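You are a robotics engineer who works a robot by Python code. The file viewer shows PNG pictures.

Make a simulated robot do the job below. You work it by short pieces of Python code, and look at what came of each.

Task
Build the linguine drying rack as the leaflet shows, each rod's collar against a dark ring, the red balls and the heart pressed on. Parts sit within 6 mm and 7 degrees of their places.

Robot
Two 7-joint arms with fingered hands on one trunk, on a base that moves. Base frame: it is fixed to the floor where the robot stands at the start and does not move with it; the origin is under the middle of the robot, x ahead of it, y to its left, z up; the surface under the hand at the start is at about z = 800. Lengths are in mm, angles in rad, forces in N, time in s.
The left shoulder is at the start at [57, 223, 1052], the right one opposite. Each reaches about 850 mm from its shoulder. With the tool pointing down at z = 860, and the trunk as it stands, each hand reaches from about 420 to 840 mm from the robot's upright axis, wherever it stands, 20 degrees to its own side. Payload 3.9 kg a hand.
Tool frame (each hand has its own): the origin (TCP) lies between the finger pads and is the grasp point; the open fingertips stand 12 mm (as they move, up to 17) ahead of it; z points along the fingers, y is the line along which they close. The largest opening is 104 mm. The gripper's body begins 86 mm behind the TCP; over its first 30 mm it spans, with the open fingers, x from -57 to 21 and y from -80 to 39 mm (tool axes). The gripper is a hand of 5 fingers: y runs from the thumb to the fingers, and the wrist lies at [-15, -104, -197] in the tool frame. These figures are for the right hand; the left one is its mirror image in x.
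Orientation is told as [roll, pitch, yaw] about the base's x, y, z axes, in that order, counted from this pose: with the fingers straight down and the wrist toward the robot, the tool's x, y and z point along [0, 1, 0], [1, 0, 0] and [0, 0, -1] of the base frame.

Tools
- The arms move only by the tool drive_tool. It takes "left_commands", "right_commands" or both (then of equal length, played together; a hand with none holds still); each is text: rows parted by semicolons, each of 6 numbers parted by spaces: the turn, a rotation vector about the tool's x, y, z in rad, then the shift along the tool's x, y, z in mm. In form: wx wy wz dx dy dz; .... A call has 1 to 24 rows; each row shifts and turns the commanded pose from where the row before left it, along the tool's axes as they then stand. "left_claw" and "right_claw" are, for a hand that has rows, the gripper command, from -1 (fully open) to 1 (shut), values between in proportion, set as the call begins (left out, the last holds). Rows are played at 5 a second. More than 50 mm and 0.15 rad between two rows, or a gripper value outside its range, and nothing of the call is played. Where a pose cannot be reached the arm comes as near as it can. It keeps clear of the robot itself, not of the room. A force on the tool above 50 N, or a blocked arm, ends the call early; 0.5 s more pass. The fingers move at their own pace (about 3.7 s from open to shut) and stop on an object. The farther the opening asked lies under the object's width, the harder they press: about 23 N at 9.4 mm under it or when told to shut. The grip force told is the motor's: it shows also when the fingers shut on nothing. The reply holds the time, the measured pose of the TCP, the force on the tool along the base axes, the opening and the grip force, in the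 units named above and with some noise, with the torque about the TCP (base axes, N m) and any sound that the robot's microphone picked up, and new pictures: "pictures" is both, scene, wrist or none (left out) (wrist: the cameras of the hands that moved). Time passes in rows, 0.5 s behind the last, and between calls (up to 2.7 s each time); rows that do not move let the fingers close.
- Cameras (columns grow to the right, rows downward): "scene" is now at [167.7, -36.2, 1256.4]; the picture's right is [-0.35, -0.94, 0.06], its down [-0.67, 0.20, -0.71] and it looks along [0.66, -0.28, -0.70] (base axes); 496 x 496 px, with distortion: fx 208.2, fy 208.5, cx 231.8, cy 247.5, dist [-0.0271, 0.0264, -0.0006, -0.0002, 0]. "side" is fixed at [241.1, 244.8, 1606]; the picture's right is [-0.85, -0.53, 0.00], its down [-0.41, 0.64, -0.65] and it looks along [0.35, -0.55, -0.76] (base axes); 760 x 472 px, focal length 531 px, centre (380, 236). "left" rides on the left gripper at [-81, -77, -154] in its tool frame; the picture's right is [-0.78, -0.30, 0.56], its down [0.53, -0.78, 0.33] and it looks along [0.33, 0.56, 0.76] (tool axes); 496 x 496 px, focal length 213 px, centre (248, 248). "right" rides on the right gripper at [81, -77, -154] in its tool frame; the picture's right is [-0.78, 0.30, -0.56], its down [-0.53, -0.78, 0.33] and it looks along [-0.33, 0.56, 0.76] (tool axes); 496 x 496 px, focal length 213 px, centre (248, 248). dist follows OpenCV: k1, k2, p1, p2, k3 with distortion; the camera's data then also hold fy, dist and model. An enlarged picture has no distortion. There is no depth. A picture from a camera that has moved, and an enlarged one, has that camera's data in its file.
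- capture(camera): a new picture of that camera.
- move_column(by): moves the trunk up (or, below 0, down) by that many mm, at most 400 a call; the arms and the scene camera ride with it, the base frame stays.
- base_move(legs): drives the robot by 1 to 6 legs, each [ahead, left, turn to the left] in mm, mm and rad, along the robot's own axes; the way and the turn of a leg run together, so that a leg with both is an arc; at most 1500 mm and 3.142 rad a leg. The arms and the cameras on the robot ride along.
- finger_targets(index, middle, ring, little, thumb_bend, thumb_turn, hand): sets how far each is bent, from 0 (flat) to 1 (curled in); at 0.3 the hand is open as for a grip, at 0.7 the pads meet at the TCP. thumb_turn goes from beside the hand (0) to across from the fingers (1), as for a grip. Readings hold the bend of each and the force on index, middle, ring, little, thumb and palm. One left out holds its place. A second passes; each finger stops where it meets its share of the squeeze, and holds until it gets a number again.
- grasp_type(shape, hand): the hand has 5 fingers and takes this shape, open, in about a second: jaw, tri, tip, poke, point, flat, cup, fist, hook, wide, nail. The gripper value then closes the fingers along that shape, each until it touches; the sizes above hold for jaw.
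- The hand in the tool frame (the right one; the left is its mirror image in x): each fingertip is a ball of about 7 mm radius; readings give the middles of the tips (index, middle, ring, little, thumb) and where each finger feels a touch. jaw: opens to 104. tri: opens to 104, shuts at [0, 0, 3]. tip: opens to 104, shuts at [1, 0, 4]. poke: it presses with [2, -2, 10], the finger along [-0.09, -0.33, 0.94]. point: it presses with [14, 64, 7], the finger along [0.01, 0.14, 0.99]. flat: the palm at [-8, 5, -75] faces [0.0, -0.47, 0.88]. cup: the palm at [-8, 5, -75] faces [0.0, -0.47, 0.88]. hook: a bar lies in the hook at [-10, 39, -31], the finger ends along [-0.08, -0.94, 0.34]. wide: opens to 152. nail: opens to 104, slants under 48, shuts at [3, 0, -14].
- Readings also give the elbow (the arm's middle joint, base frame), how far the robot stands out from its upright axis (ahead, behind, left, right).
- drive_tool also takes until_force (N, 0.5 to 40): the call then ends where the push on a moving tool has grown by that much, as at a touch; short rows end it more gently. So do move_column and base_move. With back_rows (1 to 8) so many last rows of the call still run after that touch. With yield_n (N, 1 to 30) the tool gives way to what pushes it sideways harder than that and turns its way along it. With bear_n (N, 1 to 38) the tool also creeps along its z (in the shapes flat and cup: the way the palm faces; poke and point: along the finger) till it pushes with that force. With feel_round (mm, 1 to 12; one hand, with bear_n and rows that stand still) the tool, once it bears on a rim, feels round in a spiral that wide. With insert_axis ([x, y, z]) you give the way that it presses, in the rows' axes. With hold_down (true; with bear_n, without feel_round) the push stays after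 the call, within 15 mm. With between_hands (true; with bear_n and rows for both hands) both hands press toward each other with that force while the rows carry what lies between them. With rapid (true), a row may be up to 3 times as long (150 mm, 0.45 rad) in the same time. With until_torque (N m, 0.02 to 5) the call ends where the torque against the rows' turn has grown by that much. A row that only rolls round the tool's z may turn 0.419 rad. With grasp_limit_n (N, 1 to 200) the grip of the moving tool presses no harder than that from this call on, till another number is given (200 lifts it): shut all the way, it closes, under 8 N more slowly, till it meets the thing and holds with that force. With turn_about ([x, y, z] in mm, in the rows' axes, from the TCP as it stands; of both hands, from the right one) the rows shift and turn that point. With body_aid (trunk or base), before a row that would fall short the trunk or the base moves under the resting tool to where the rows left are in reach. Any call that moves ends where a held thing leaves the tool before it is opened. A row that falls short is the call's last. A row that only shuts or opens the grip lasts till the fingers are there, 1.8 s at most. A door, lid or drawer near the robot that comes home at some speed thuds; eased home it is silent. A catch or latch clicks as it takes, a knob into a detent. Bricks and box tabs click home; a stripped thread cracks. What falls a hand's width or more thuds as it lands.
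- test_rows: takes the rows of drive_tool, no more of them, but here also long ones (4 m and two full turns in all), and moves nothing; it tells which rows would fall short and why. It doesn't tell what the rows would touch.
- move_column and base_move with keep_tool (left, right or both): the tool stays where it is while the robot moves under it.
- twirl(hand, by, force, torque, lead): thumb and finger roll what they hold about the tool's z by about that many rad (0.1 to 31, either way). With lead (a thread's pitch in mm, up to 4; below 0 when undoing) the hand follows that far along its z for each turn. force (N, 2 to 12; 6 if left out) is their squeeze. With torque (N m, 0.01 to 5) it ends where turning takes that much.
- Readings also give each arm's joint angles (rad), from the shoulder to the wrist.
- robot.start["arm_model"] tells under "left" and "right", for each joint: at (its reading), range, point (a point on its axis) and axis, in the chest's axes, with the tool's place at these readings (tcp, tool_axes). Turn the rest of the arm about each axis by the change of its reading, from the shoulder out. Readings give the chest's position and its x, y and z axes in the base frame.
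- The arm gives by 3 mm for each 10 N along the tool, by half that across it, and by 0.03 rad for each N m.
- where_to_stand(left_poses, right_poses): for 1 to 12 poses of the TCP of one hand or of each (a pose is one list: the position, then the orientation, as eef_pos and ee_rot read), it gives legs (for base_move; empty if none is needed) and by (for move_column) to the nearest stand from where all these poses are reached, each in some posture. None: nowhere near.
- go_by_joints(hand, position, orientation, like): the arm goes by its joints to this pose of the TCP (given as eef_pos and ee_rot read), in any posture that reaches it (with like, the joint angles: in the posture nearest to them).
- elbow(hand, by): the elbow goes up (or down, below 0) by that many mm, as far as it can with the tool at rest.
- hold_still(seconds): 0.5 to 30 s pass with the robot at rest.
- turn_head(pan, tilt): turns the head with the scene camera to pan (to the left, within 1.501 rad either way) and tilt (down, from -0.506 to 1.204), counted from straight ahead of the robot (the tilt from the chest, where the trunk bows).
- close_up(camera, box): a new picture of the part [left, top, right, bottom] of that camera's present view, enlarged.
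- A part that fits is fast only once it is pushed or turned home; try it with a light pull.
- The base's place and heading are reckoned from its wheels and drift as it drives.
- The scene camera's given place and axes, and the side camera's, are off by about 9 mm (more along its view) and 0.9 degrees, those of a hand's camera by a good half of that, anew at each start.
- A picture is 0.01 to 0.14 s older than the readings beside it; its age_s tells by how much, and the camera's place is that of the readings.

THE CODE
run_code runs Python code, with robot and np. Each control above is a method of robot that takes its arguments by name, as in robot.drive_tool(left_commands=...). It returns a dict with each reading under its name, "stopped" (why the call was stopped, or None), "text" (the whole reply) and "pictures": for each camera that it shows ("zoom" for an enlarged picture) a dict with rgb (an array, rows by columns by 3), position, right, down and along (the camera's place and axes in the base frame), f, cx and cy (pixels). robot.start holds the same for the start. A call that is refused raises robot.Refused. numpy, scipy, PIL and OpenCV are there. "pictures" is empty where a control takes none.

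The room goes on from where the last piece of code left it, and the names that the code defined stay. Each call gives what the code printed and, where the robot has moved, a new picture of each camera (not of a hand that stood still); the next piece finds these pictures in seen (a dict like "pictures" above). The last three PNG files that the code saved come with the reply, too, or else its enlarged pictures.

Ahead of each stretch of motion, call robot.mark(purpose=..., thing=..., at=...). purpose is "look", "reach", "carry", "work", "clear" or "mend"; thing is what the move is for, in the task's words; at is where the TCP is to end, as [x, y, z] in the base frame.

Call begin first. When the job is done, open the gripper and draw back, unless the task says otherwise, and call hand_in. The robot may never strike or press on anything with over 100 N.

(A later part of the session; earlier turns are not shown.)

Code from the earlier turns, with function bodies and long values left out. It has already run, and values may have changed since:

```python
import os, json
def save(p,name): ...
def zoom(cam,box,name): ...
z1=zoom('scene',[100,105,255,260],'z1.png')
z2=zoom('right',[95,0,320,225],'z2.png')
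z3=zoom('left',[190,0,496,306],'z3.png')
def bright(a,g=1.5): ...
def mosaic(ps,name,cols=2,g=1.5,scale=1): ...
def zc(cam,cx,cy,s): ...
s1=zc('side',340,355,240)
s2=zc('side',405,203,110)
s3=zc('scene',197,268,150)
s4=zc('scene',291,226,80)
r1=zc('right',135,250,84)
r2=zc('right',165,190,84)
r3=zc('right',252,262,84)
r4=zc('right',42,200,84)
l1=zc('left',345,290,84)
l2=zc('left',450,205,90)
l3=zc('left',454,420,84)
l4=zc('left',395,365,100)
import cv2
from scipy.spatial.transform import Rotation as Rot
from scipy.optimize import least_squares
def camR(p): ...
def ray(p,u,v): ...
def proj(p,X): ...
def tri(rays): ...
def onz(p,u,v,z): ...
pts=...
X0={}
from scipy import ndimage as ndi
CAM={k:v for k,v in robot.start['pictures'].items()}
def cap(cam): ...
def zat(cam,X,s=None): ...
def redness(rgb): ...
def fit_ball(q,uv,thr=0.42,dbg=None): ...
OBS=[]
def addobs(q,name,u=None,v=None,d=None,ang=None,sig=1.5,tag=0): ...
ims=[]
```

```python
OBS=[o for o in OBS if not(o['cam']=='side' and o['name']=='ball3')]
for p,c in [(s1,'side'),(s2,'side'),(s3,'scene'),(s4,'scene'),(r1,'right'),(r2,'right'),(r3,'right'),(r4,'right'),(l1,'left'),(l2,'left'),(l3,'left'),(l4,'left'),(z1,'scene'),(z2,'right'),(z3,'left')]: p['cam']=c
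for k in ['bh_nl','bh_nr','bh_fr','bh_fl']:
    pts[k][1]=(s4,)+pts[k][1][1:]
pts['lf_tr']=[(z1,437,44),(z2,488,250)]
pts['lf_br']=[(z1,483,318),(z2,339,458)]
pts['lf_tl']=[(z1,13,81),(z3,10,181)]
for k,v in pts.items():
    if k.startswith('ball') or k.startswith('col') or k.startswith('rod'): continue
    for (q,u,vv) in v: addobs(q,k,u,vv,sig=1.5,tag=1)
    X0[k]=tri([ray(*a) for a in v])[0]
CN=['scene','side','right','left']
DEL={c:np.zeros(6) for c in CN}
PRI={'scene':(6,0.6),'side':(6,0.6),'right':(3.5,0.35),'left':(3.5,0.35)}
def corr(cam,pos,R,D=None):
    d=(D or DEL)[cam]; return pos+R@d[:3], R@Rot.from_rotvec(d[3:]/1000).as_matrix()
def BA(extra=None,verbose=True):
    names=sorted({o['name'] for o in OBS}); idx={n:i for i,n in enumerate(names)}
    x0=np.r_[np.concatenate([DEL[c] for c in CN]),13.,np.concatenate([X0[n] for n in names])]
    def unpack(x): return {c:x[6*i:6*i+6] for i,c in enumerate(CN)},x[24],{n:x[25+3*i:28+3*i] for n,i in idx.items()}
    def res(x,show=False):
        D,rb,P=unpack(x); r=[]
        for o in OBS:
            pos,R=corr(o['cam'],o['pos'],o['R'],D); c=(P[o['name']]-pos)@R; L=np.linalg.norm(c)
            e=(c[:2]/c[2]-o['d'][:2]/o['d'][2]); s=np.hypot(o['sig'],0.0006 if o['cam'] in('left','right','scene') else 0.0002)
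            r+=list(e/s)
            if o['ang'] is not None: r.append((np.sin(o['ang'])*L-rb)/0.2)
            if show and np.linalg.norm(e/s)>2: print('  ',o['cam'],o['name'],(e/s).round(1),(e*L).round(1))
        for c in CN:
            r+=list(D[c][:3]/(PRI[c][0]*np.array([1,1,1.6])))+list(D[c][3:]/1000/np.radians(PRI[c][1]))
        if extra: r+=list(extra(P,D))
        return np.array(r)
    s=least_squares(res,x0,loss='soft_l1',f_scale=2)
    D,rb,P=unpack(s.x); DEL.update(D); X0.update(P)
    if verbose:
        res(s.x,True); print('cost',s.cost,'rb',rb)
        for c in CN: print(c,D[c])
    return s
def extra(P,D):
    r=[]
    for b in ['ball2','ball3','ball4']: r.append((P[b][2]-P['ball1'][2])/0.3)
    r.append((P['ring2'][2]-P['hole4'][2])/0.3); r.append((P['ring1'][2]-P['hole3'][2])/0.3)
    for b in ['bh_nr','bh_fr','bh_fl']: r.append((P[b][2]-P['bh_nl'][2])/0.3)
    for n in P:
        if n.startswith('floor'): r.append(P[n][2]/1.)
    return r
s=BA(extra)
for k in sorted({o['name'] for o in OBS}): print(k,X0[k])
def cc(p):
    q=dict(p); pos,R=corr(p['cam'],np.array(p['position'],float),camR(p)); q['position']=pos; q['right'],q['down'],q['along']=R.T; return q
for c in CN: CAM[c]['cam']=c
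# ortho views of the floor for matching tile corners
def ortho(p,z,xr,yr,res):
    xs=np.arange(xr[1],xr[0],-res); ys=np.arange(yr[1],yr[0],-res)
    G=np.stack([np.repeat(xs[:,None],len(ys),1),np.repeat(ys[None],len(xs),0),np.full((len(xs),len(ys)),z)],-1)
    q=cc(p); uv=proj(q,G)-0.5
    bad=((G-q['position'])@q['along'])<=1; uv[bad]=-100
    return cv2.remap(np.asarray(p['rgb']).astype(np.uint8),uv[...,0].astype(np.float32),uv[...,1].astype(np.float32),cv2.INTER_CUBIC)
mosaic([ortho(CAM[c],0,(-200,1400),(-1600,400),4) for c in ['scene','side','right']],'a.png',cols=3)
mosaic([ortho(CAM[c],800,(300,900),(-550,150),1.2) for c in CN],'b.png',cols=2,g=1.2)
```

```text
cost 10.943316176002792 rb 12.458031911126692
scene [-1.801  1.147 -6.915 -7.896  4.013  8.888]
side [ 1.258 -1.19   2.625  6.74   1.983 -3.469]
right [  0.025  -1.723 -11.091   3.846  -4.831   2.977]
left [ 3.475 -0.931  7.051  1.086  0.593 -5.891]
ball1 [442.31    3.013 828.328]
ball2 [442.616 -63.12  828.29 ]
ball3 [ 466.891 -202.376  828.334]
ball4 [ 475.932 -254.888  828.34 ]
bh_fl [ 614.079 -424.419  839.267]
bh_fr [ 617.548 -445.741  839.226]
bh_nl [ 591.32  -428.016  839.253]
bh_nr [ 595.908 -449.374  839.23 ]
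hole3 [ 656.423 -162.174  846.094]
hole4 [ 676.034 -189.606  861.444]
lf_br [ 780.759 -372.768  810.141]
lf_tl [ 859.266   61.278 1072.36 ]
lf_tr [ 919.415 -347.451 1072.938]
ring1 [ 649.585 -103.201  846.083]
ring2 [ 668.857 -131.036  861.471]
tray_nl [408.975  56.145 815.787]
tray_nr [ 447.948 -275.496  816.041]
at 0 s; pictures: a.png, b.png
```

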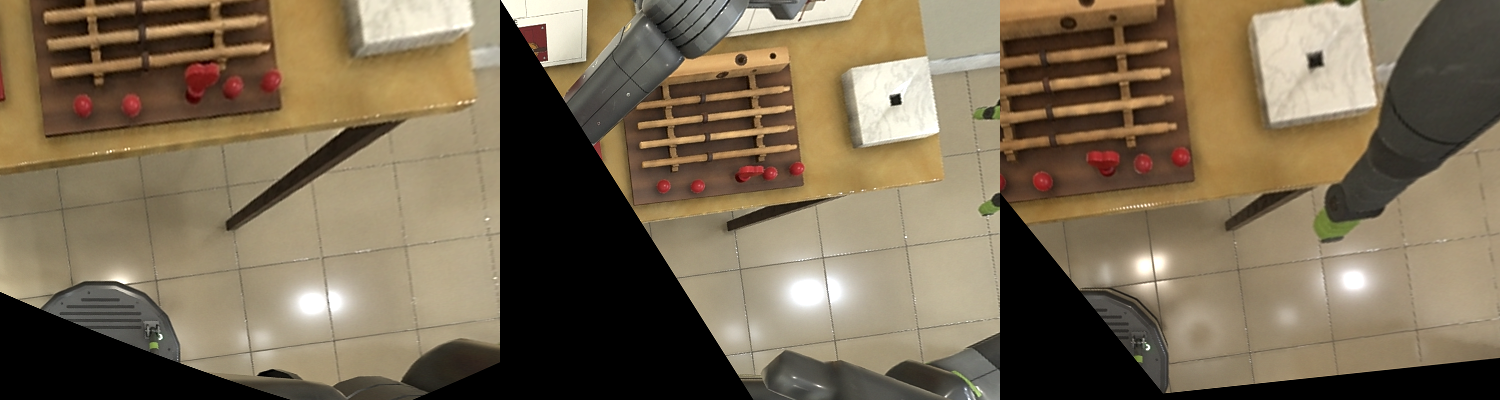

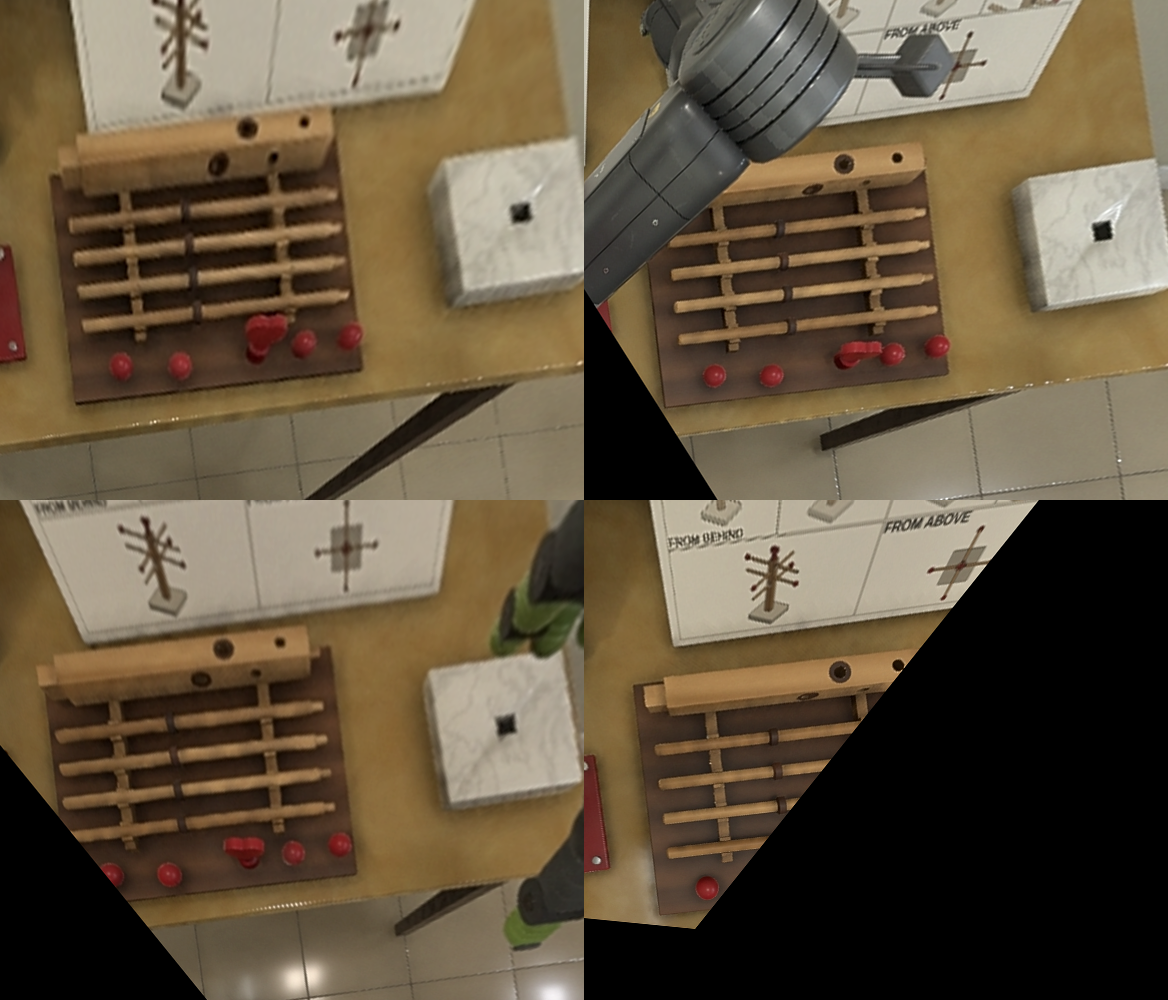

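```python
R0=np.array([[0,1,0],[1,0,0],[0,0,-1]],float).T
def rpy2R(r): return Rot.from_euler('xyz',r).as_matrix()@R0
def R2rpy(R): return Rot.from_matrix(R@R0.T).as_euler('xyz')
ST=dict(robot.start)
def pose(h,st=None):
    st=st or ST; return np.array(st[h+'_eef_pos'],float),rpy2R(st[h+'_ee_rot'])
def tips(h,st=None):
    st=st or ST; p,R=pose(h,st); return p+np.array(st[h+'_fingertips'])@R.T
def draw_sphere(im,q,X,r,col=(255,0,0)):
    d=X-q['position']; L=np.linalg.norm(d); d/=L
    a=np.cross(d,[0.1,0.2,1]);a/=np.linalg.norm(a);b=np.cross(d,a)
    t=np.linspace(0,2*np.pi,50)[:,None]; rr=r*L/np.sqrt(L*L-r*r)
    draw_line(im,q,X+rr*(np.cos(t)*a+np.sin(t)*b),col)
def draw_line(im,q,P,col=(255,0,0)):
    uv=proj(q,np.asarray(P,float))-0.5
    cv2.polylines(im,[np.round(np.clip(uv,-2e4,2e4)*16).astype(np.int32)],False,col,1,cv2.LINE_AA,4)
def draw_circle(im,q,X,n,r,col=(0,255,0)):
    n=np.asarray(n,float);a=np.cross(n,[0.1,0.2,1]);a/=np.linalg.norm(a);b=np.cross(n,a);b/=np.linalg.norm(b)
    t=np.linspace(0,2*np.pi,50)[:,None]; draw_line(im,q,X+r*(np.cos(t)*a+np.sin(t)*b),col)
# floor crossings
fl={'floor1':(240,269),'floor2':(323,259),'floor3':(249,353),'floor4':(332,344),'floor5':(408,250),'floor6':(156,279),'floor7':(314,175),'floor8':(399,166)}
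ims=[]
for n,(u,v) in fl.items():
    X=np.array([1400-4*v,400-4*u,0.]); X0[n]=X
    for cam in ['scene','side','right']:
        uv=proj(cc(CAM[cam]),X)
        if not(8<uv[0]<(750 if cam=='side' else 488) and 8<uv[1]<(464 if cam=='side' else 488)): ims.append(np.zeros((160,160,3),np.uint8)); continue
        q=zat(cam,X,70); o=ortho(q,0,(X[0]-80,X[0]+80),(X[1]-80,X[1]+80),1)
        g=o.astype(float).mean(2); g=ndi.median_filter(g,15)-ndi.gaussian_filter(g,1.2); g=np.clip(g,0,30)
        T=np.zeros((91,91),np.uint8); th=0.112
        for a in (th,th+np.pi/2): cv2.line(T,(int((45-60*np.cos(a))*16),int((45+60*np.sin(a))*16)),(int((45+60*np.cos(a))*16),int((45-60*np.sin(a))*16)),255,2,cv2.LINE_AA,4)
        C=cv2.matchTemplate(g.astype(np.float32),T.astype(np.float32),cv2.TM_CCOEFF_NORMED); j,i=np.unravel_index(C.argmax(),C.shape)
        Y=np.array([X[0]+80-(j+45),X[1]+80-(i+45),0]); o=o.copy(); cv2.circle(o,(int(i+45),int(j+45)),4,(255,0,0)); ims.append(o)
        print(n,cam,Y,C.max().round(2))
        if C.max()>0.5: addobs(q,n,*proj(cc(q),Y),sig=1.5,tag=2)
mosaic(ims,'a.png',cols=6)
s=BA(extra)
for k in sorted({o['name'] for o in OBS}): print(k,X0[k])
ims=[]
for cam,h,i in [('right','right',4),('right','right',0),('left','left',4),('left','left',0),('scene','right',4),('scene','right',0),('scene','left',4),('side','right',4),('side','right',0)]:
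    T=tips(h); q=zat(cam,T[i],60); qc=cc(q); im=bright(q['rgb'],1.5).copy()
    for t in T: draw_sphere(im,qc,t,7,(255,0,0)); draw_sphere(im,q,t,7,(0,0,255))
    ims.append(im[:,132:628] if cam=='side' else im)
mosaic(ims,'b.png',cols=3,g=1)
```

```text
floor1 scene [ 325. -555.    0.] 0.86
floor1 side [ 324. -559.    0.] 0.87
floor1 right [ 323. -552.    0.] 0.86
floor2 scene [ 371. -887.    0.] 0.86
floor2 side [ 370. -891.    0.] 0.83
floor2 right [ 368. -884.    0.] 0.82
floor3 scene [  -6. -601.    0.] 0.83
floor3 side [  -6. -605.    0.] 0.83
floor3 right [  -9. -598.    0.] 0.86
floor4 scene [  40. -934.    0.] 0.84
floor4 side [  40. -938.    0.] 0.83
floor4 right [  36. -931.    0.] 0.83
floor5 scene [  417. -1220.     0.] 0.82
floor5 side [  416. -1223.     0.] 0.83
floor5 right [  415. -1217.     0.] 0.83
floor6 scene [ 280. -223.    0.] 0.85
floor6 right [ 277. -220.    0.] 0.79
floor7 scene [ 666. -846.    0.] 0.48
floor7 side [ 725. -890.    0.] 0.15
floor7 right [ 666. -844.    0.] 0.28
floor8 scene [  749. -1174.     0.] 0.83
floor8 side [  720. -1183.     0.] 0.13
floor8 right [  770. -1230.     0.] 0.11
cost 12.86341412815207 rb 12.629956963281588
scene [-2.074  3.6   -6.814 -8.431  3.089  9.088]
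side [ 0.348 -2.38  -3.018  3.791  0.64  -2.514]
right [ 0.141 -0.503 -8.504  4.567 -5.332  3.214]
left [ 2.976 -1.455 11.735  1.653 -0.346 -6.084]
ball1 [444.628   4.789 820.421]
ball2 [444.89  -62.291 820.376]
ball3 [ 469.477 -203.377  820.427]
ball4 [ 478.591 -256.561  820.442]
bh_fl [ 618.497 -428.121  831.503]
bh_fr [ 621.991 -449.687  831.462]
bh_nl [ 595.44  -431.765  831.49 ]
bh_nr [ 600.068 -453.368  831.467]
floor1 [ 323.449 -552.012   -0.061]
floor2 [ 369.219 -883.412    0.018]
floor3 [  -7.204 -598.027   -0.008]
floor4 [  38.694 -930.308    0.126]
floor5 [  415.436 -1215.032    -0.027]
floor6 [ 278.081 -220.705    0.006]
floor8 [  746.336 -1169.047    -0.   ]
hole3 [ 661.572 -162.588  838.411]
hole4 [ 681.434 -190.392  853.974]
lf_br [ 787.656 -375.893  801.765]
lf_tl [ 867.451   63.856 1067.802]
lf_tr [ 928.164 -350.395 1068.1  ]
ring1 [ 654.648 -102.833  838.401]
ring2 [ 674.169 -131.049  854.001]
tray_nl [410.861  58.7   807.559]
tray_nr [ 450.281 -277.426  807.985]
at 0 s; pictures: a.png, b.png
```

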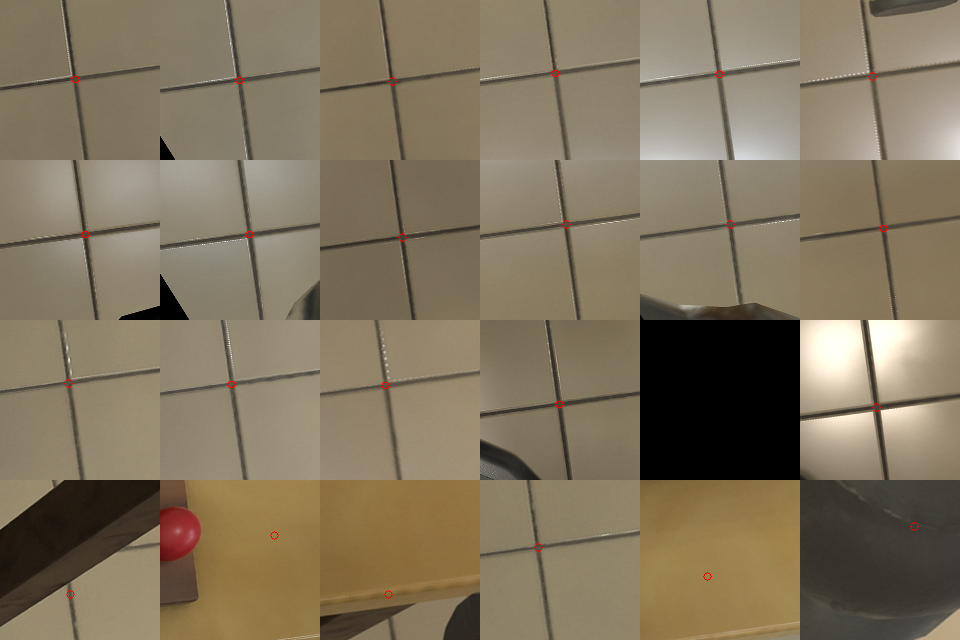

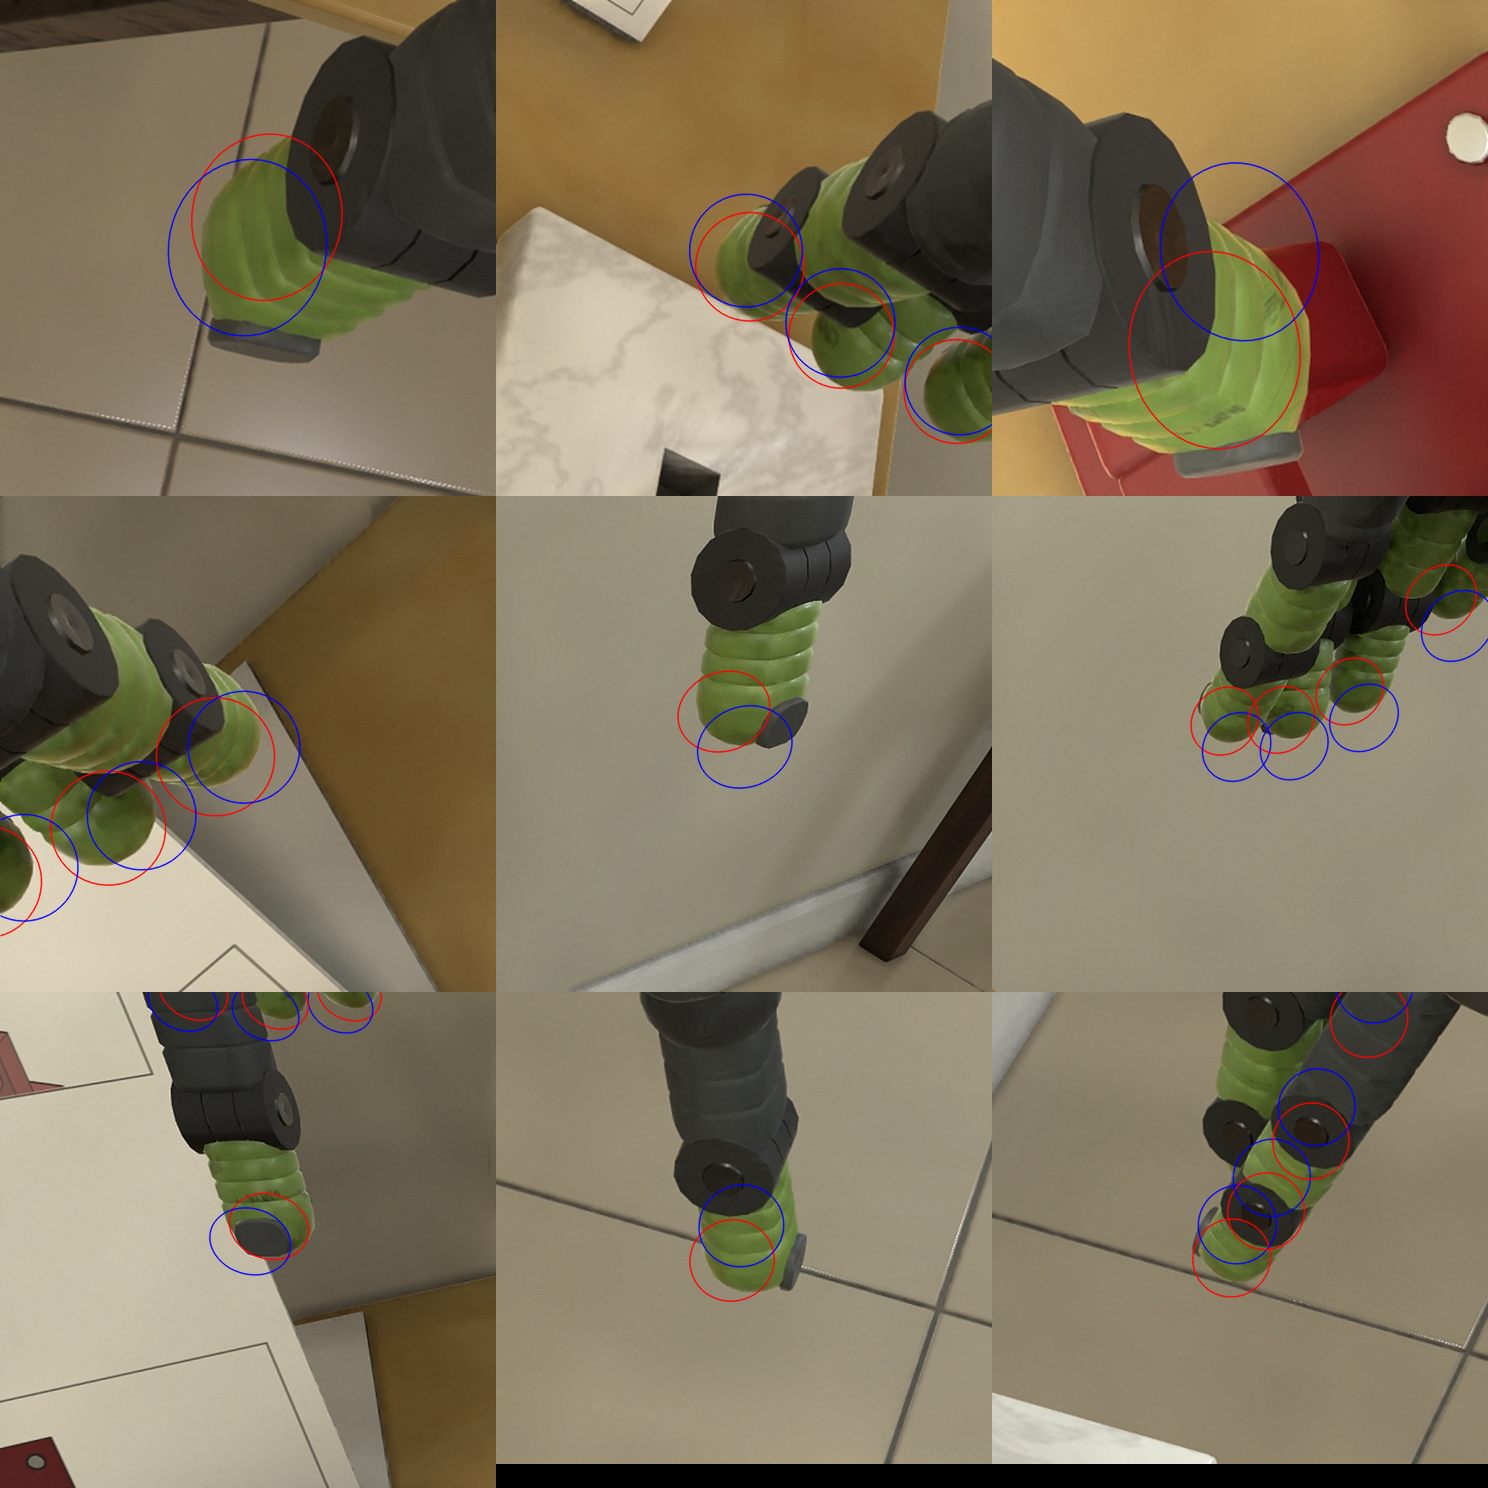

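```python
def rect(p,O,ex,ey,xr,yr,res,grid=10,g=1.3,corrected=False):
    # rectified picture of the plane O+a*ex+b*ey ; a to the right, b upward
    a=np.arange(xr[0],xr[1],res); b=np.arange(yr[1],yr[0],-res)
    G=np.asarray(O,float)+a[None,:,None]*np.asarray(ex,float)+b[:,None,None]*np.asarray(ey,float)
    q=p if corrected else cc(p); uv=proj(q,G)-0.5
    im=bright(cv2.remap(np.asarray(p['rgb']).astype(np.uint8),uv[...,0].astype(np.float32),uv[...,1].astype(np.float32),cv2.INTER_CUBIC),g).copy()
    ov=im.copy()
    for t in np.arange(np.ceil(xr[0]/grid)*grid,xr[1],grid):
        u=int(round((t-xr[0])/res)); cv2.line(ov,(u,0),(u,im.shape[0]),(0,255,255),1)
    for t in np.arange(np.ceil(yr[0]/grid)*grid,yr[1],grid):
        v=int(round((yr[1]-t)/res)); cv2.line(ov,(0,v),(im.shape[1],v),(0,255,255),1)
    im=cv2.addWeighted(im,0.75,ov,0.25,0)
    for t in np.arange(np.ceil(xr[0]/grid)*grid,xr[1],grid):
        cv2.putText(im,'%g'%t,(int((t-xr[0])/res)+1,10),0,0.33,(255,255,255),1,cv2.LINE_AA)
    for t in np.arange(np.ceil(yr[0]/grid)*grid,yr[1],grid):
        cv2.putText(im,'%g'%t,(1,int((yr[1]-t)/res)-1),0,0.33,(255,255,255),1,cv2.LINE_AA)
    return im
def hd(a): return np.array([np.cos(a),np.sin(a),0.]),np.array([-np.sin(a),np.cos(a),0.])
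UP=np.array([0,0,1.])
tf,tl=hd(0.117)
O=X0['ring2'].copy()
qa=zat('left',O+tl*170,130); qb=zat('left',O,100); qc_=zat('right',O-tl*40,82); qd=zat('right',O+tl*170,82)
mosaic([rect(qa,O,-tl,tf,(-240,-120),(-40,30),0.2),rect(qb,O,-tl,tf,(-50,70),(-40,30),0.2),rect(qd,O,-tl,tf,(-240,-120),(-40,30),0.2),rect(qc_,O,-tl,tf,(-10,110),(-40,30),0.2),
        rect(qa,O-UP*5,-tl,tf,(-240,-120),(-40,30),0.2),rect(qc_,O-UP*16,-tl,tf,(-10,110),(-40,30),0.2)],'a.png',g=1)
Or=O.copy(); Or[2]=828
qe=zat('right',Or-tf*110+tl*70,215); qf=zat('side',Or-tf*110+tl*70,200); qg=zat('scene',Or-tf*110+tl*70,130)
mosaic([rect(q,Or,-tl,tf,(-230,110),(-200,-30),0.3) for q in (qe,qf,qg)],'b.png',cols=1,g=1)
Cb=np.mean([X0[k] for k in ['bh_nl','bh_nr','bh_fr','bh_fl']],0); print(Cb)
bf,bl=hd(0.165)
qs=[zat(c,Cb,s) for c,s in [('side',95),('right',82),('scene',75)]]
mosaic([rect(q,Cb,-bl,bf,(-95,95),(-95,95),0.3) for q in qs]+[rect(CAM['scene'],Cb*[1,1,0]+[0,0,801],-tl,tf,(-500,260),(-260,500),1.2,grid=50)],'c.png',g=0.85)
```

```text
[ 608.999 -440.736  831.48 ]
at 0 s; pictures: a.png, b.png, c.png
```

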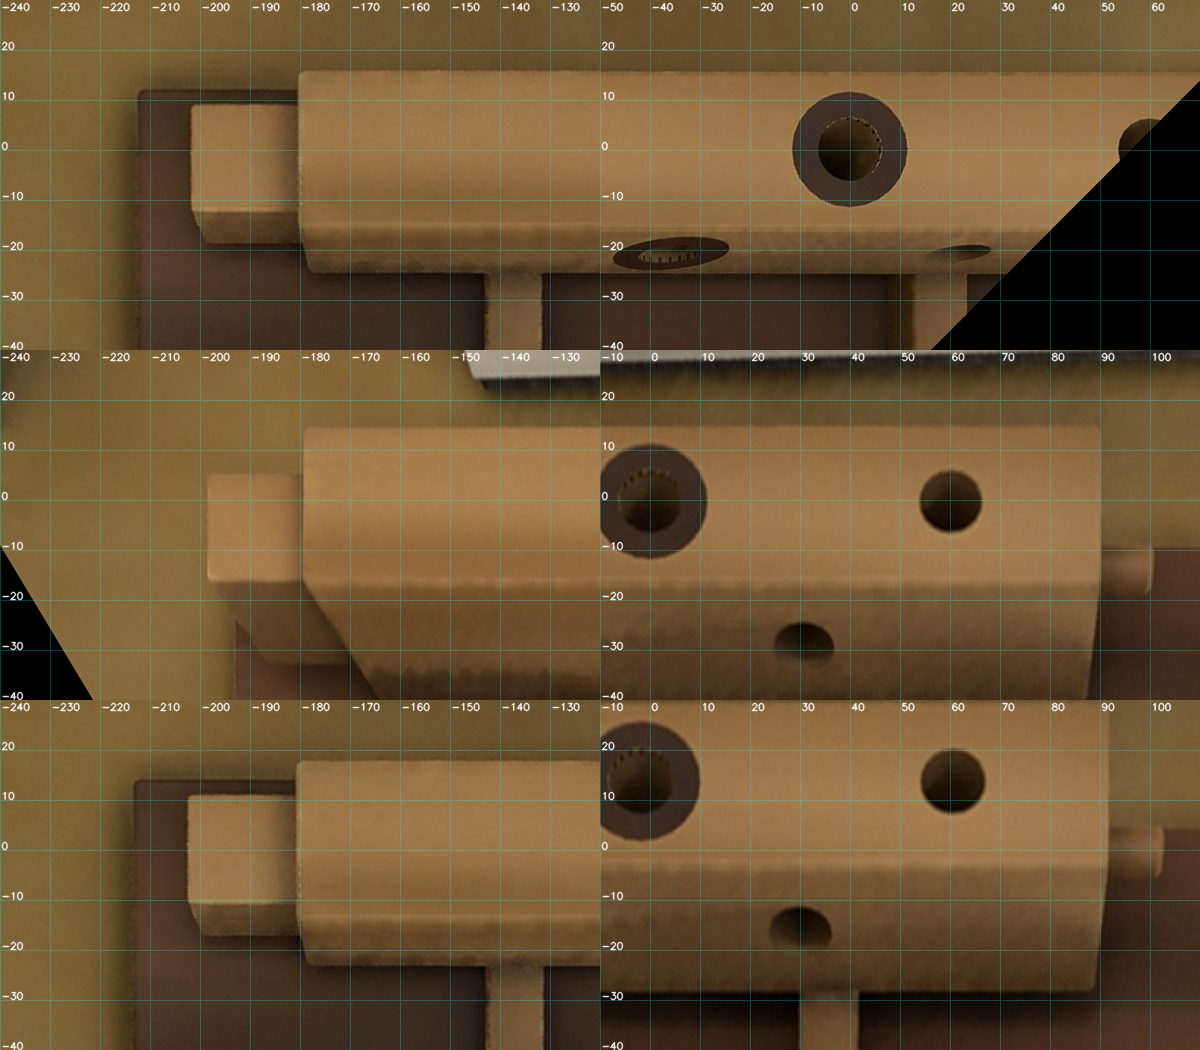

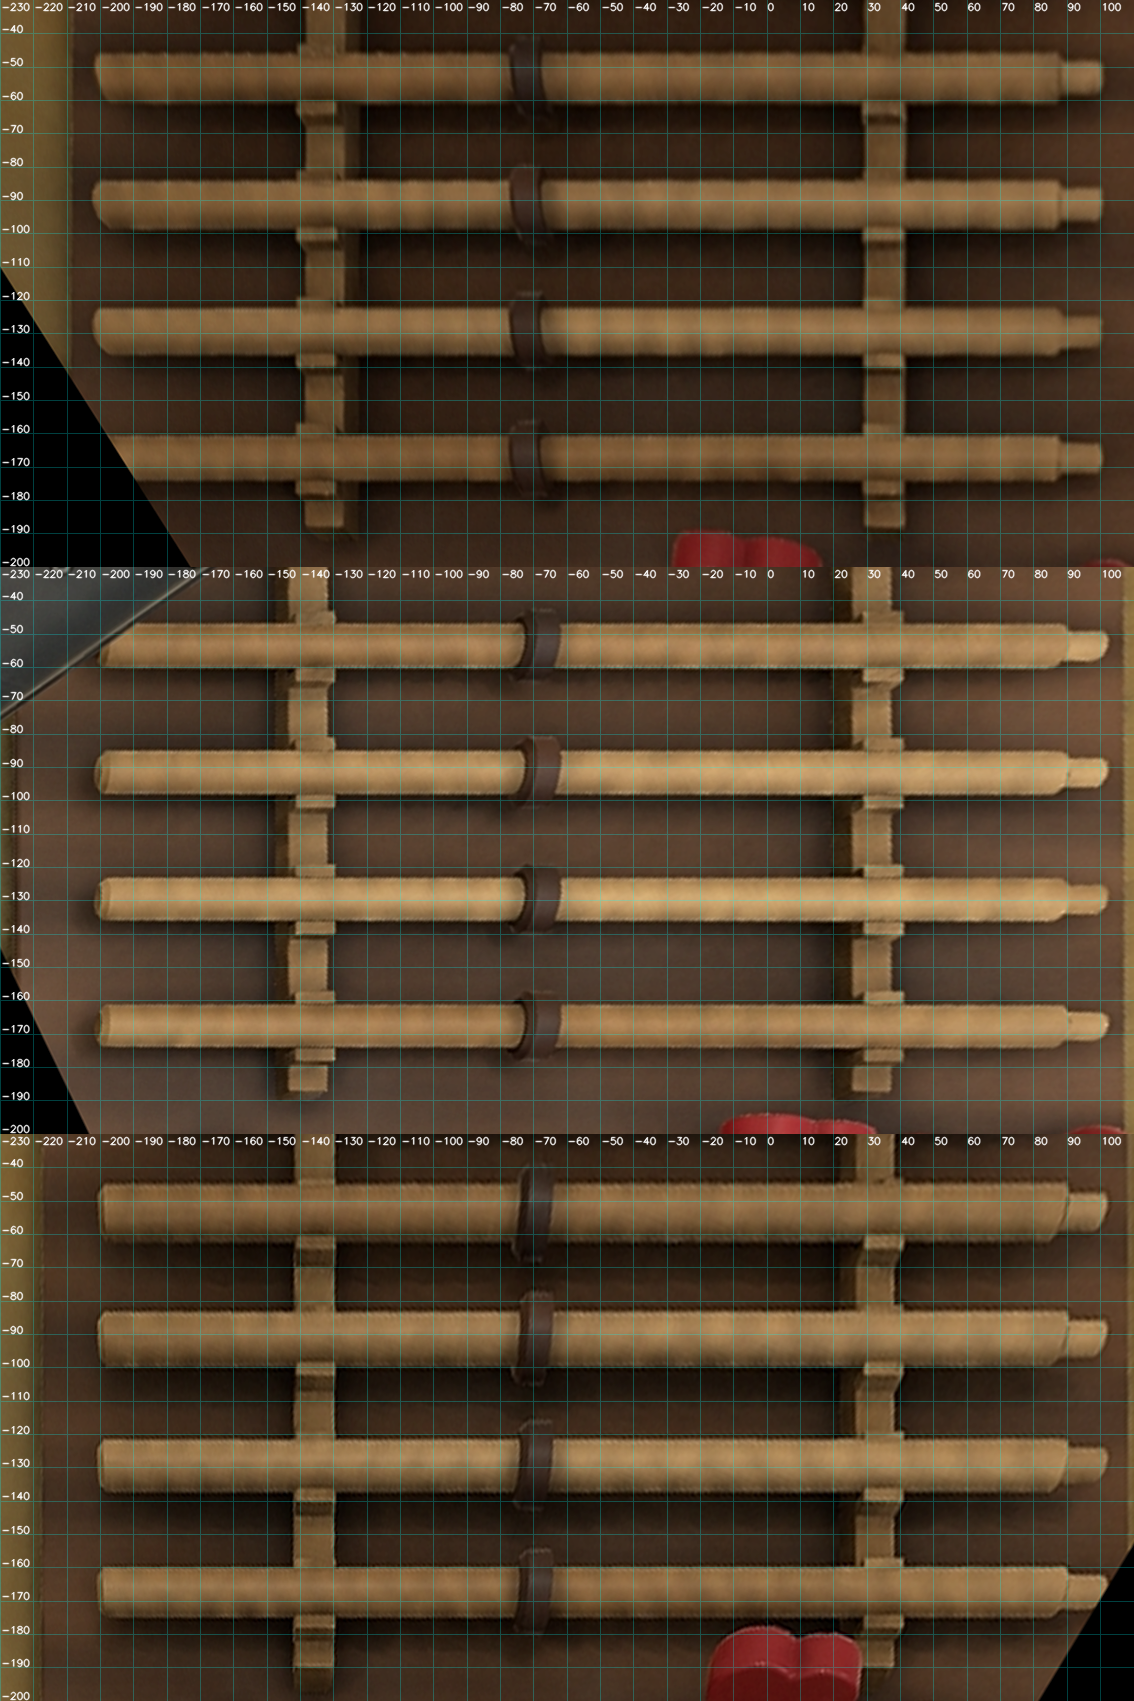

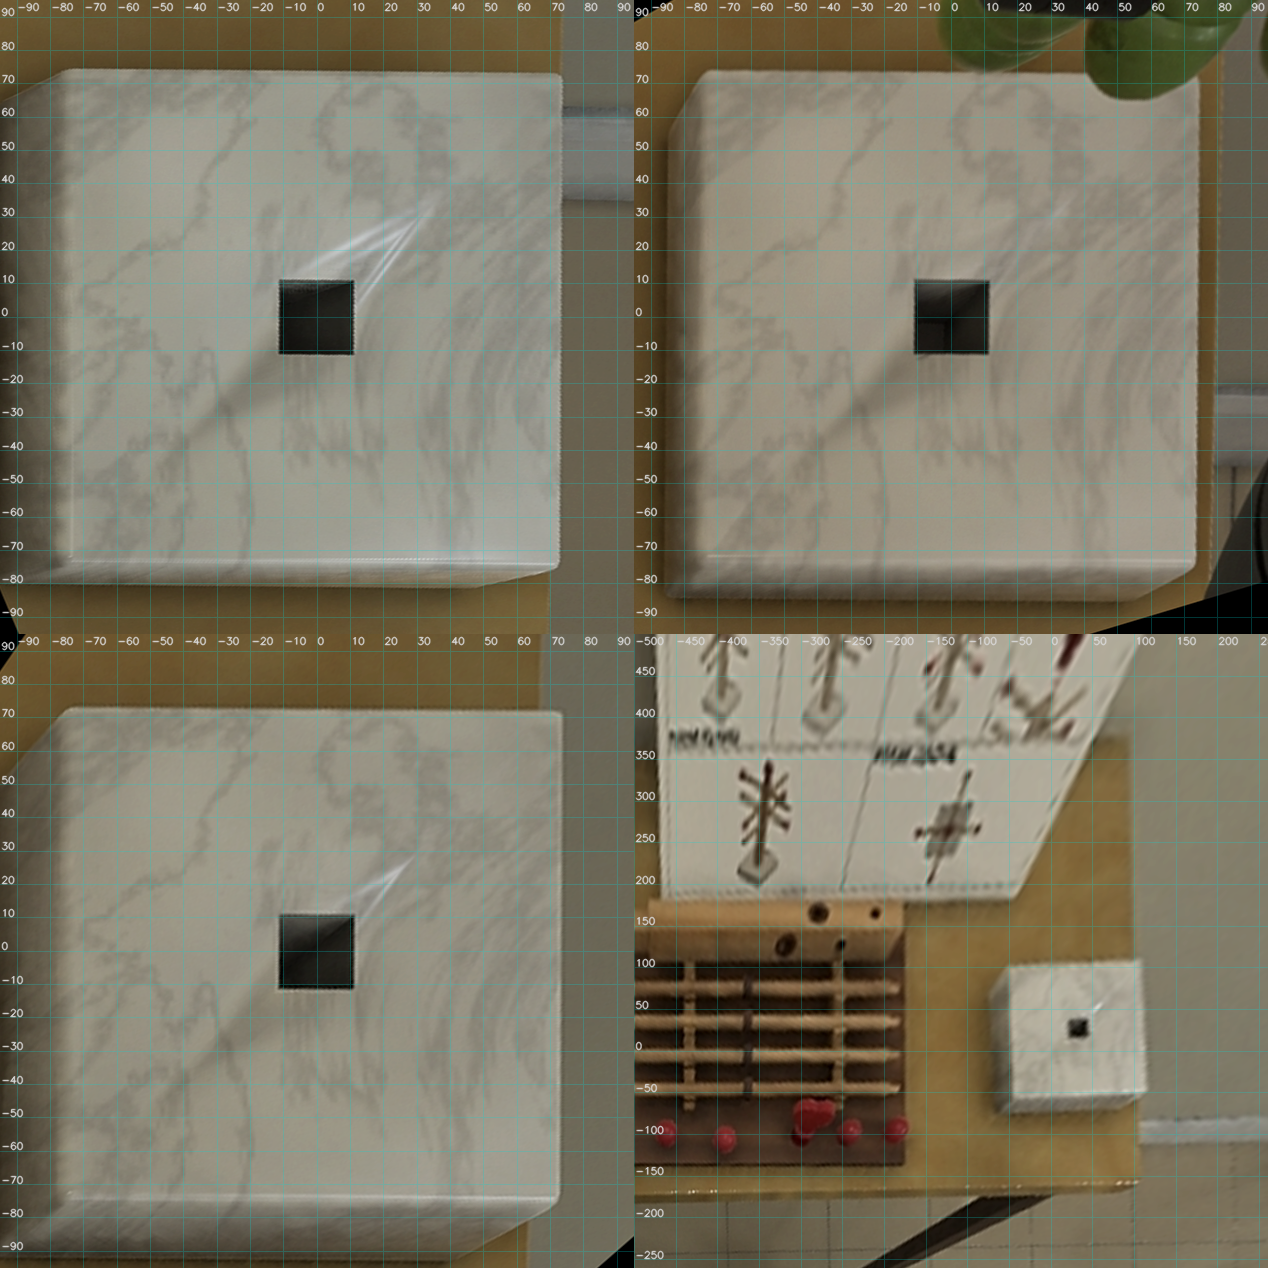

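```python
AM=robot.start['arm_model']
def rotm(a,t):
    K=np.array([[0,-a[2],a[1]],[a[2],0,-a[0]],[-a[1],a[0],0]]); return np.eye(3)+np.sin(t)*K+(1-np.cos(t))*K@K
def orth(M):
    U,_,Vt=np.linalg.svd(M); return U@Vt
MD={h:dict(at=np.array(AM[h]['at']),rng=np.array(AM[h]['range']),pt=np.array(AM[h]['point']),ax=np.array(AM[h]['axis'])/np.linalg.norm(AM[h]['axis'],axis=1)[:,None],tcp=np.array(AM[h]['tcp']),R=orth(np.array(AM[h]['tool_axes']).T)) for h in AM if h in('left','right')}
def chest(st=None):
    st=st or ST; return np.array(st['chest position'],float),orth(np.array(st['chest axes']).T)
def fk(h,q,ch):
    m=MD[h]; R=ch[1].copy(); t=ch[0].copy(); P=[];A=[]
    for i in range(7):
        p=R@m['pt'][i]+t; a=R@m['ax'][i]; P.append(p);A.append(a)
        Q=rotm(a,q[i]-m['at'][i]); R=Q@R; t=Q@(t-p)+p
    return R@m['tcp']+t,R@m['R'],np.array(P),np.array(A)
def rv(R): return cv2.Rodrigues(np.ascontiguousarray(R))[0][:,0]
def ik(h,p,R,q0,ch,it=40,marg=0.04,center=0.0):
    m=MD[h]; q=np.array(q0,float); lo=m['rng'][:,0]+marg; hi=m['rng'][:,1]-marg
    for k in range(it):
        x,Q,P,A=fk(h,q,ch); e=np.r_[(p-x)/300,rv(R@Q.T)]
        if np.linalg.norm(e)<1e-3 and (k>0 or center==0): break
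        J=np.r_[np.cross(A,x-P).T/300,A.T]; w=np.ones(7)
        for _ in range(3):
            Jw=J*w; Ji=Jw.T@np.linalg.inv(Jw@Jw.T+1e-3*np.eye(6)); dq=w*(Ji@e)
            if center and k==0:
                g=-center*((q-(lo+hi)/2)/((hi-lo)/2))**5; dq+=w*(g-Ji@(Jw@g))
            bad=((q<=lo+1e-6)&(dq<0))|((q>=hi-1e-6)&(dq>0))
            if not bad.any(): break
            w[bad]=0
        dq*=min(1,0.4/max(np.abs(dq).max(),1e-9)); q=np.clip(q+dq,lo,hi)
    return q,np.linalg.norm(e)
for h in ['left','right']:
    x,Q,P,A=fk(h,ST[h+'_joint angles'],chest()); print(h,x,R2rpy(Q)); print(P, np.linalg.norm(P[3]-P[1]),np.linalg.norm(P[5]-P[3]))
bf,bl=hd(0.156); Cb=np.array([609.,-440.7,831.4])
def RK(f,l,z): return np.array([Cb[0],Cb[1],0])+f*bf+l*bl+z*UP
def axes(x=None,y=None,z=None):
    if x is None: x=np.cross(y,z)
    if y is None: y=np.cross(z,x)
    if z is None: z=np.cross(x,y)
    return orth(np.stack([x,y,z],1).astype(float))
def P6(p,R): return [float(v) for v in np.r_[p,R2rpy(R)]]
Lpost=(RK(0,0,936),axes(x=-UP,z=-bl))
r=robot.where_to_stand(left_poses=[P6(*Lpost),P6(RK(0,215,1011),axes(x=bl,z=-UP)),P6(RK(215,0,1041),axes(x=bf,z=-UP*0.8-bl*0.6))],right_poses=[P6(RK(-300,0,981),axes(x=-bf,z=-UP)),P6(RK(-126,0,981),axes(x=-bf,z=-UP))])
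print(r['text'])
r=robot.test_rows(left_commands="0 0 0.12 -120 50 200"); print(r['text']); print(r.keys())
# wall line
q=zat('side',[1000,-800,60],200); q2=zat('scene',[1000,-800,60],120); q3=zat('right',[990,-480,800],82)
mosaic([rect(q,RK(0,0,0),-bl,bf,(0,900),(200,600),1,grid=50),rect(q2,RK(0,0,0),-bl,bf,(0,900),(200,600),1,grid=50),rect(q3,RK(0,0,801),-bl,bf,(-200,250),(250,450),.5,grid=50)],'a.png',cols=1,g=1)
```

```text
left [ 606.046   93.131 1043.741] [-0. -0. -0.]
[[  57.7    153.908 1050.565]
 [  57.684  223.408 1050.557]
 [ 152.977  242.654 1036.555]
 [ 380.217  275.655 1019.443]
 [ 431.826  225.525 1087.222]
 [ 501.52   108.149 1240.95 ]
 [ 534.709  108.11  1197.043]] 328.21471500761885 303.04778430333545
right [ 399.157 -304.008 1109.886] [-0.    -0.001 -0.001]
[[  57.666 -153.093 1050.574]
 [  57.665 -222.693 1050.483]
 [ 101.604 -310.322 1056.054]
 [ 213.981 -509.118 1085.407]
 [ 248.168 -457.16  1162.143]
 [ 294.6   -318.818 1307.034]
 [ 327.694 -318.858 1263.147]] 328.1673204431523 303.0383141291759
legs: [[225.0, -150.0, 0.0], [0.0, 0.0, -0.524]]
by: 0.0
every row is in reach
left fingertips at the last pose, as now bent (base frame): [[714.0, -41.0, 841.0], [717.0, -24.0, 840.0], [720.0, -7.0, 844.0], [719.0, 8.0, 863.0], [598.0, -21.0, 842.0]]
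dict_keys(['stopped', 'text', 'every row is in reach', 'left fingertips at the last pose, as now bent (base frame)', 'pictures'])
at 0 s; pictures: scene, side, a.png
```

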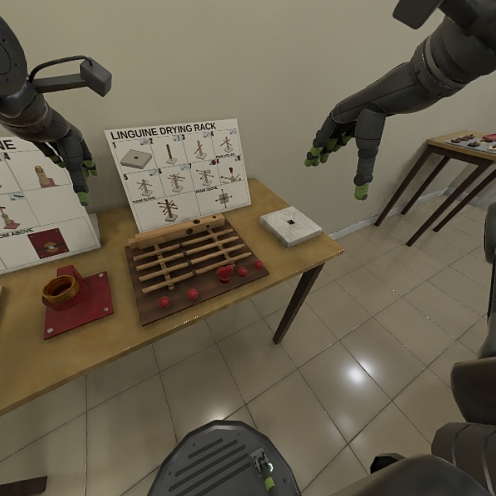

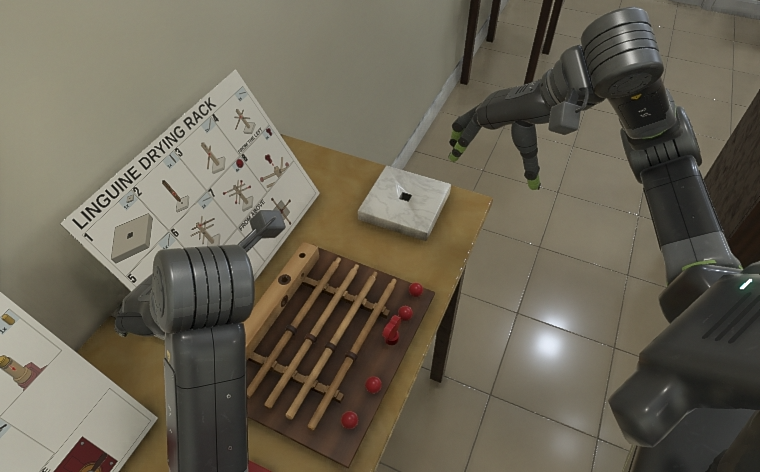

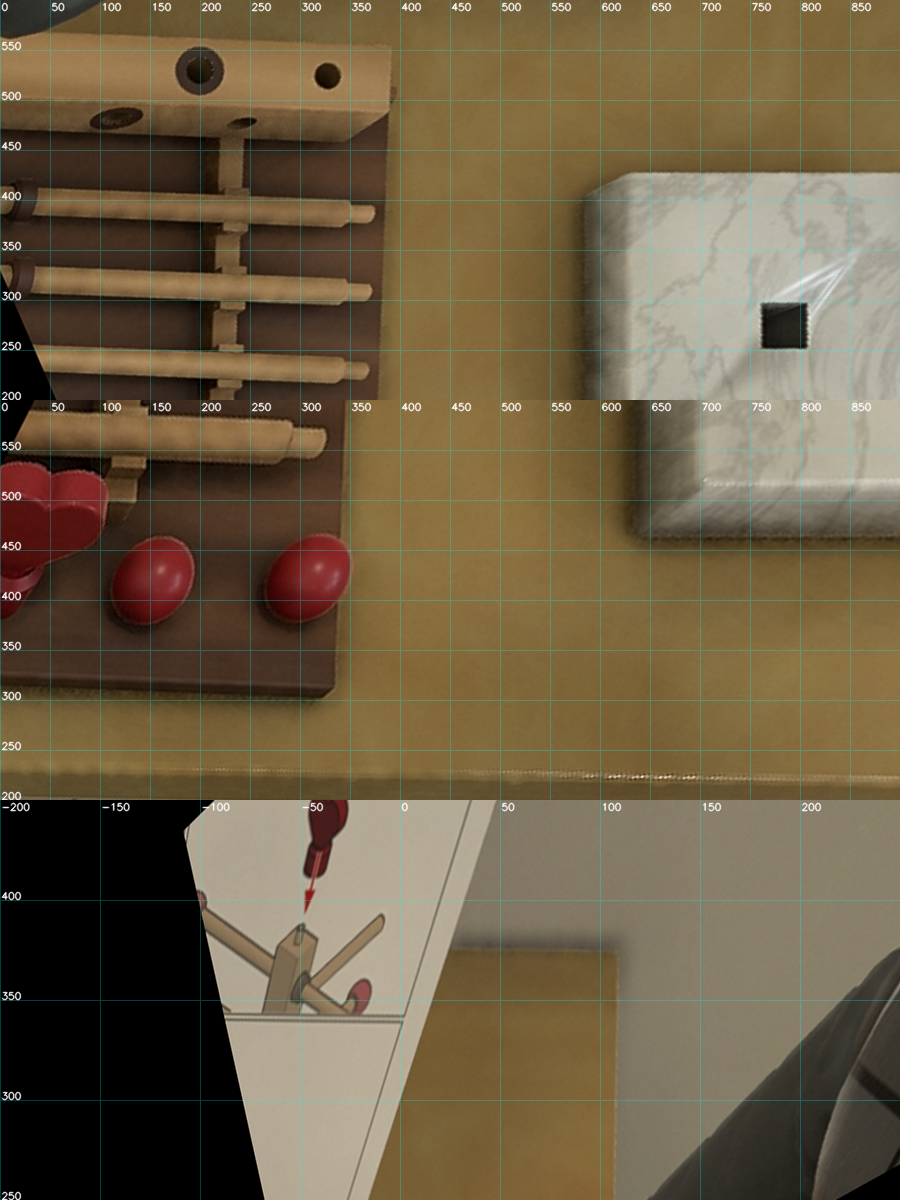

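```python
I_CH=(np.zeros(3),np.eye(3))
for h in ['left','right']:
    x,Q,P,A=fk(h,np.zeros(7),I_CH); print(h,x);print(Q);print(np.c_[P,A])
import scipy; print(scipy.__version__, os.cpu_count())
q=zc('side',660,340,260); q['cam']='side'; im=bright(q['rgb'],1.5).copy(); qc=cc(q); ch=chest()
for z in (0,-100,-200,-300):
    draw_line(im,qc,[ch[0]+ch[1]@np.array(v) for v in [(0,-150,z),(100,-150,z),(100,150,z)]],(255,255,0))
    draw_line(im,qc,[ch[0]+ch[1]@np.array(v) for v in [(0,0,z),(150,0,z)]],(255,0,0))
q2=zc('right',60,420,150); q3=zc('scene',380,400,200)
mosaic([im,q2['rgb'],q3['rgb']],'a.png',g=1.1)
# heart
qs=[zat(c,[462,-155,840],60) for c in ('scene','side','right')]
mosaic(qs,'b.png',g=1.3)
```

```text
left [   4.344  208.335 -850.323]
[[ 0.     0.8   -0.6  ]
 [ 1.    -0.001 -0.001]
 [-0.001 -0.6   -0.8  ]]
[[  37.8    154.9      0.2     -0.      -1.       0.001]
 [  37.805  224.4      0.124    1.      -0.       0.002]
 [  37.932  224.294  -98.096   -0.002    0.001    1.   ]
 [  58.422  224.044 -327.443   -0.      -1.       0.001]
 [  38.639  223.831 -424.288   -0.002    0.001    1.   ]
 [  39.165  223.559 -629.876   -0.      -1.       0.001]
 [  39.346  223.501 -684.915   -0.002    0.001    1.   ]]
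right [   4.102 -207.784 -849.638]
[[ 0.     0.8   -0.6  ]
 [ 1.    -0.001 -0.001]
 [-0.001 -0.6   -0.8  ]]
[[  37.7   -152.1      0.6     -0.      -1.       0.001]
 [  37.595 -221.7      0.703   -1.       0.      -0.002]
 [  37.847 -221.81   -97.483    0.002   -0.001   -1.   ]
 [  58.338 -222.093 -326.808   -0.      -1.       0.001]
 [  38.542 -222.264 -423.58     0.002   -0.001   -1.   ]
 [  38.967 -222.458 -629.22    -0.      -1.       0.001]
 [  39.086 -222.56  -684.186    0.002   -0.001   -1.   ]]
1.16.1 2
at 0 s; pictures: a.png, b.png
```

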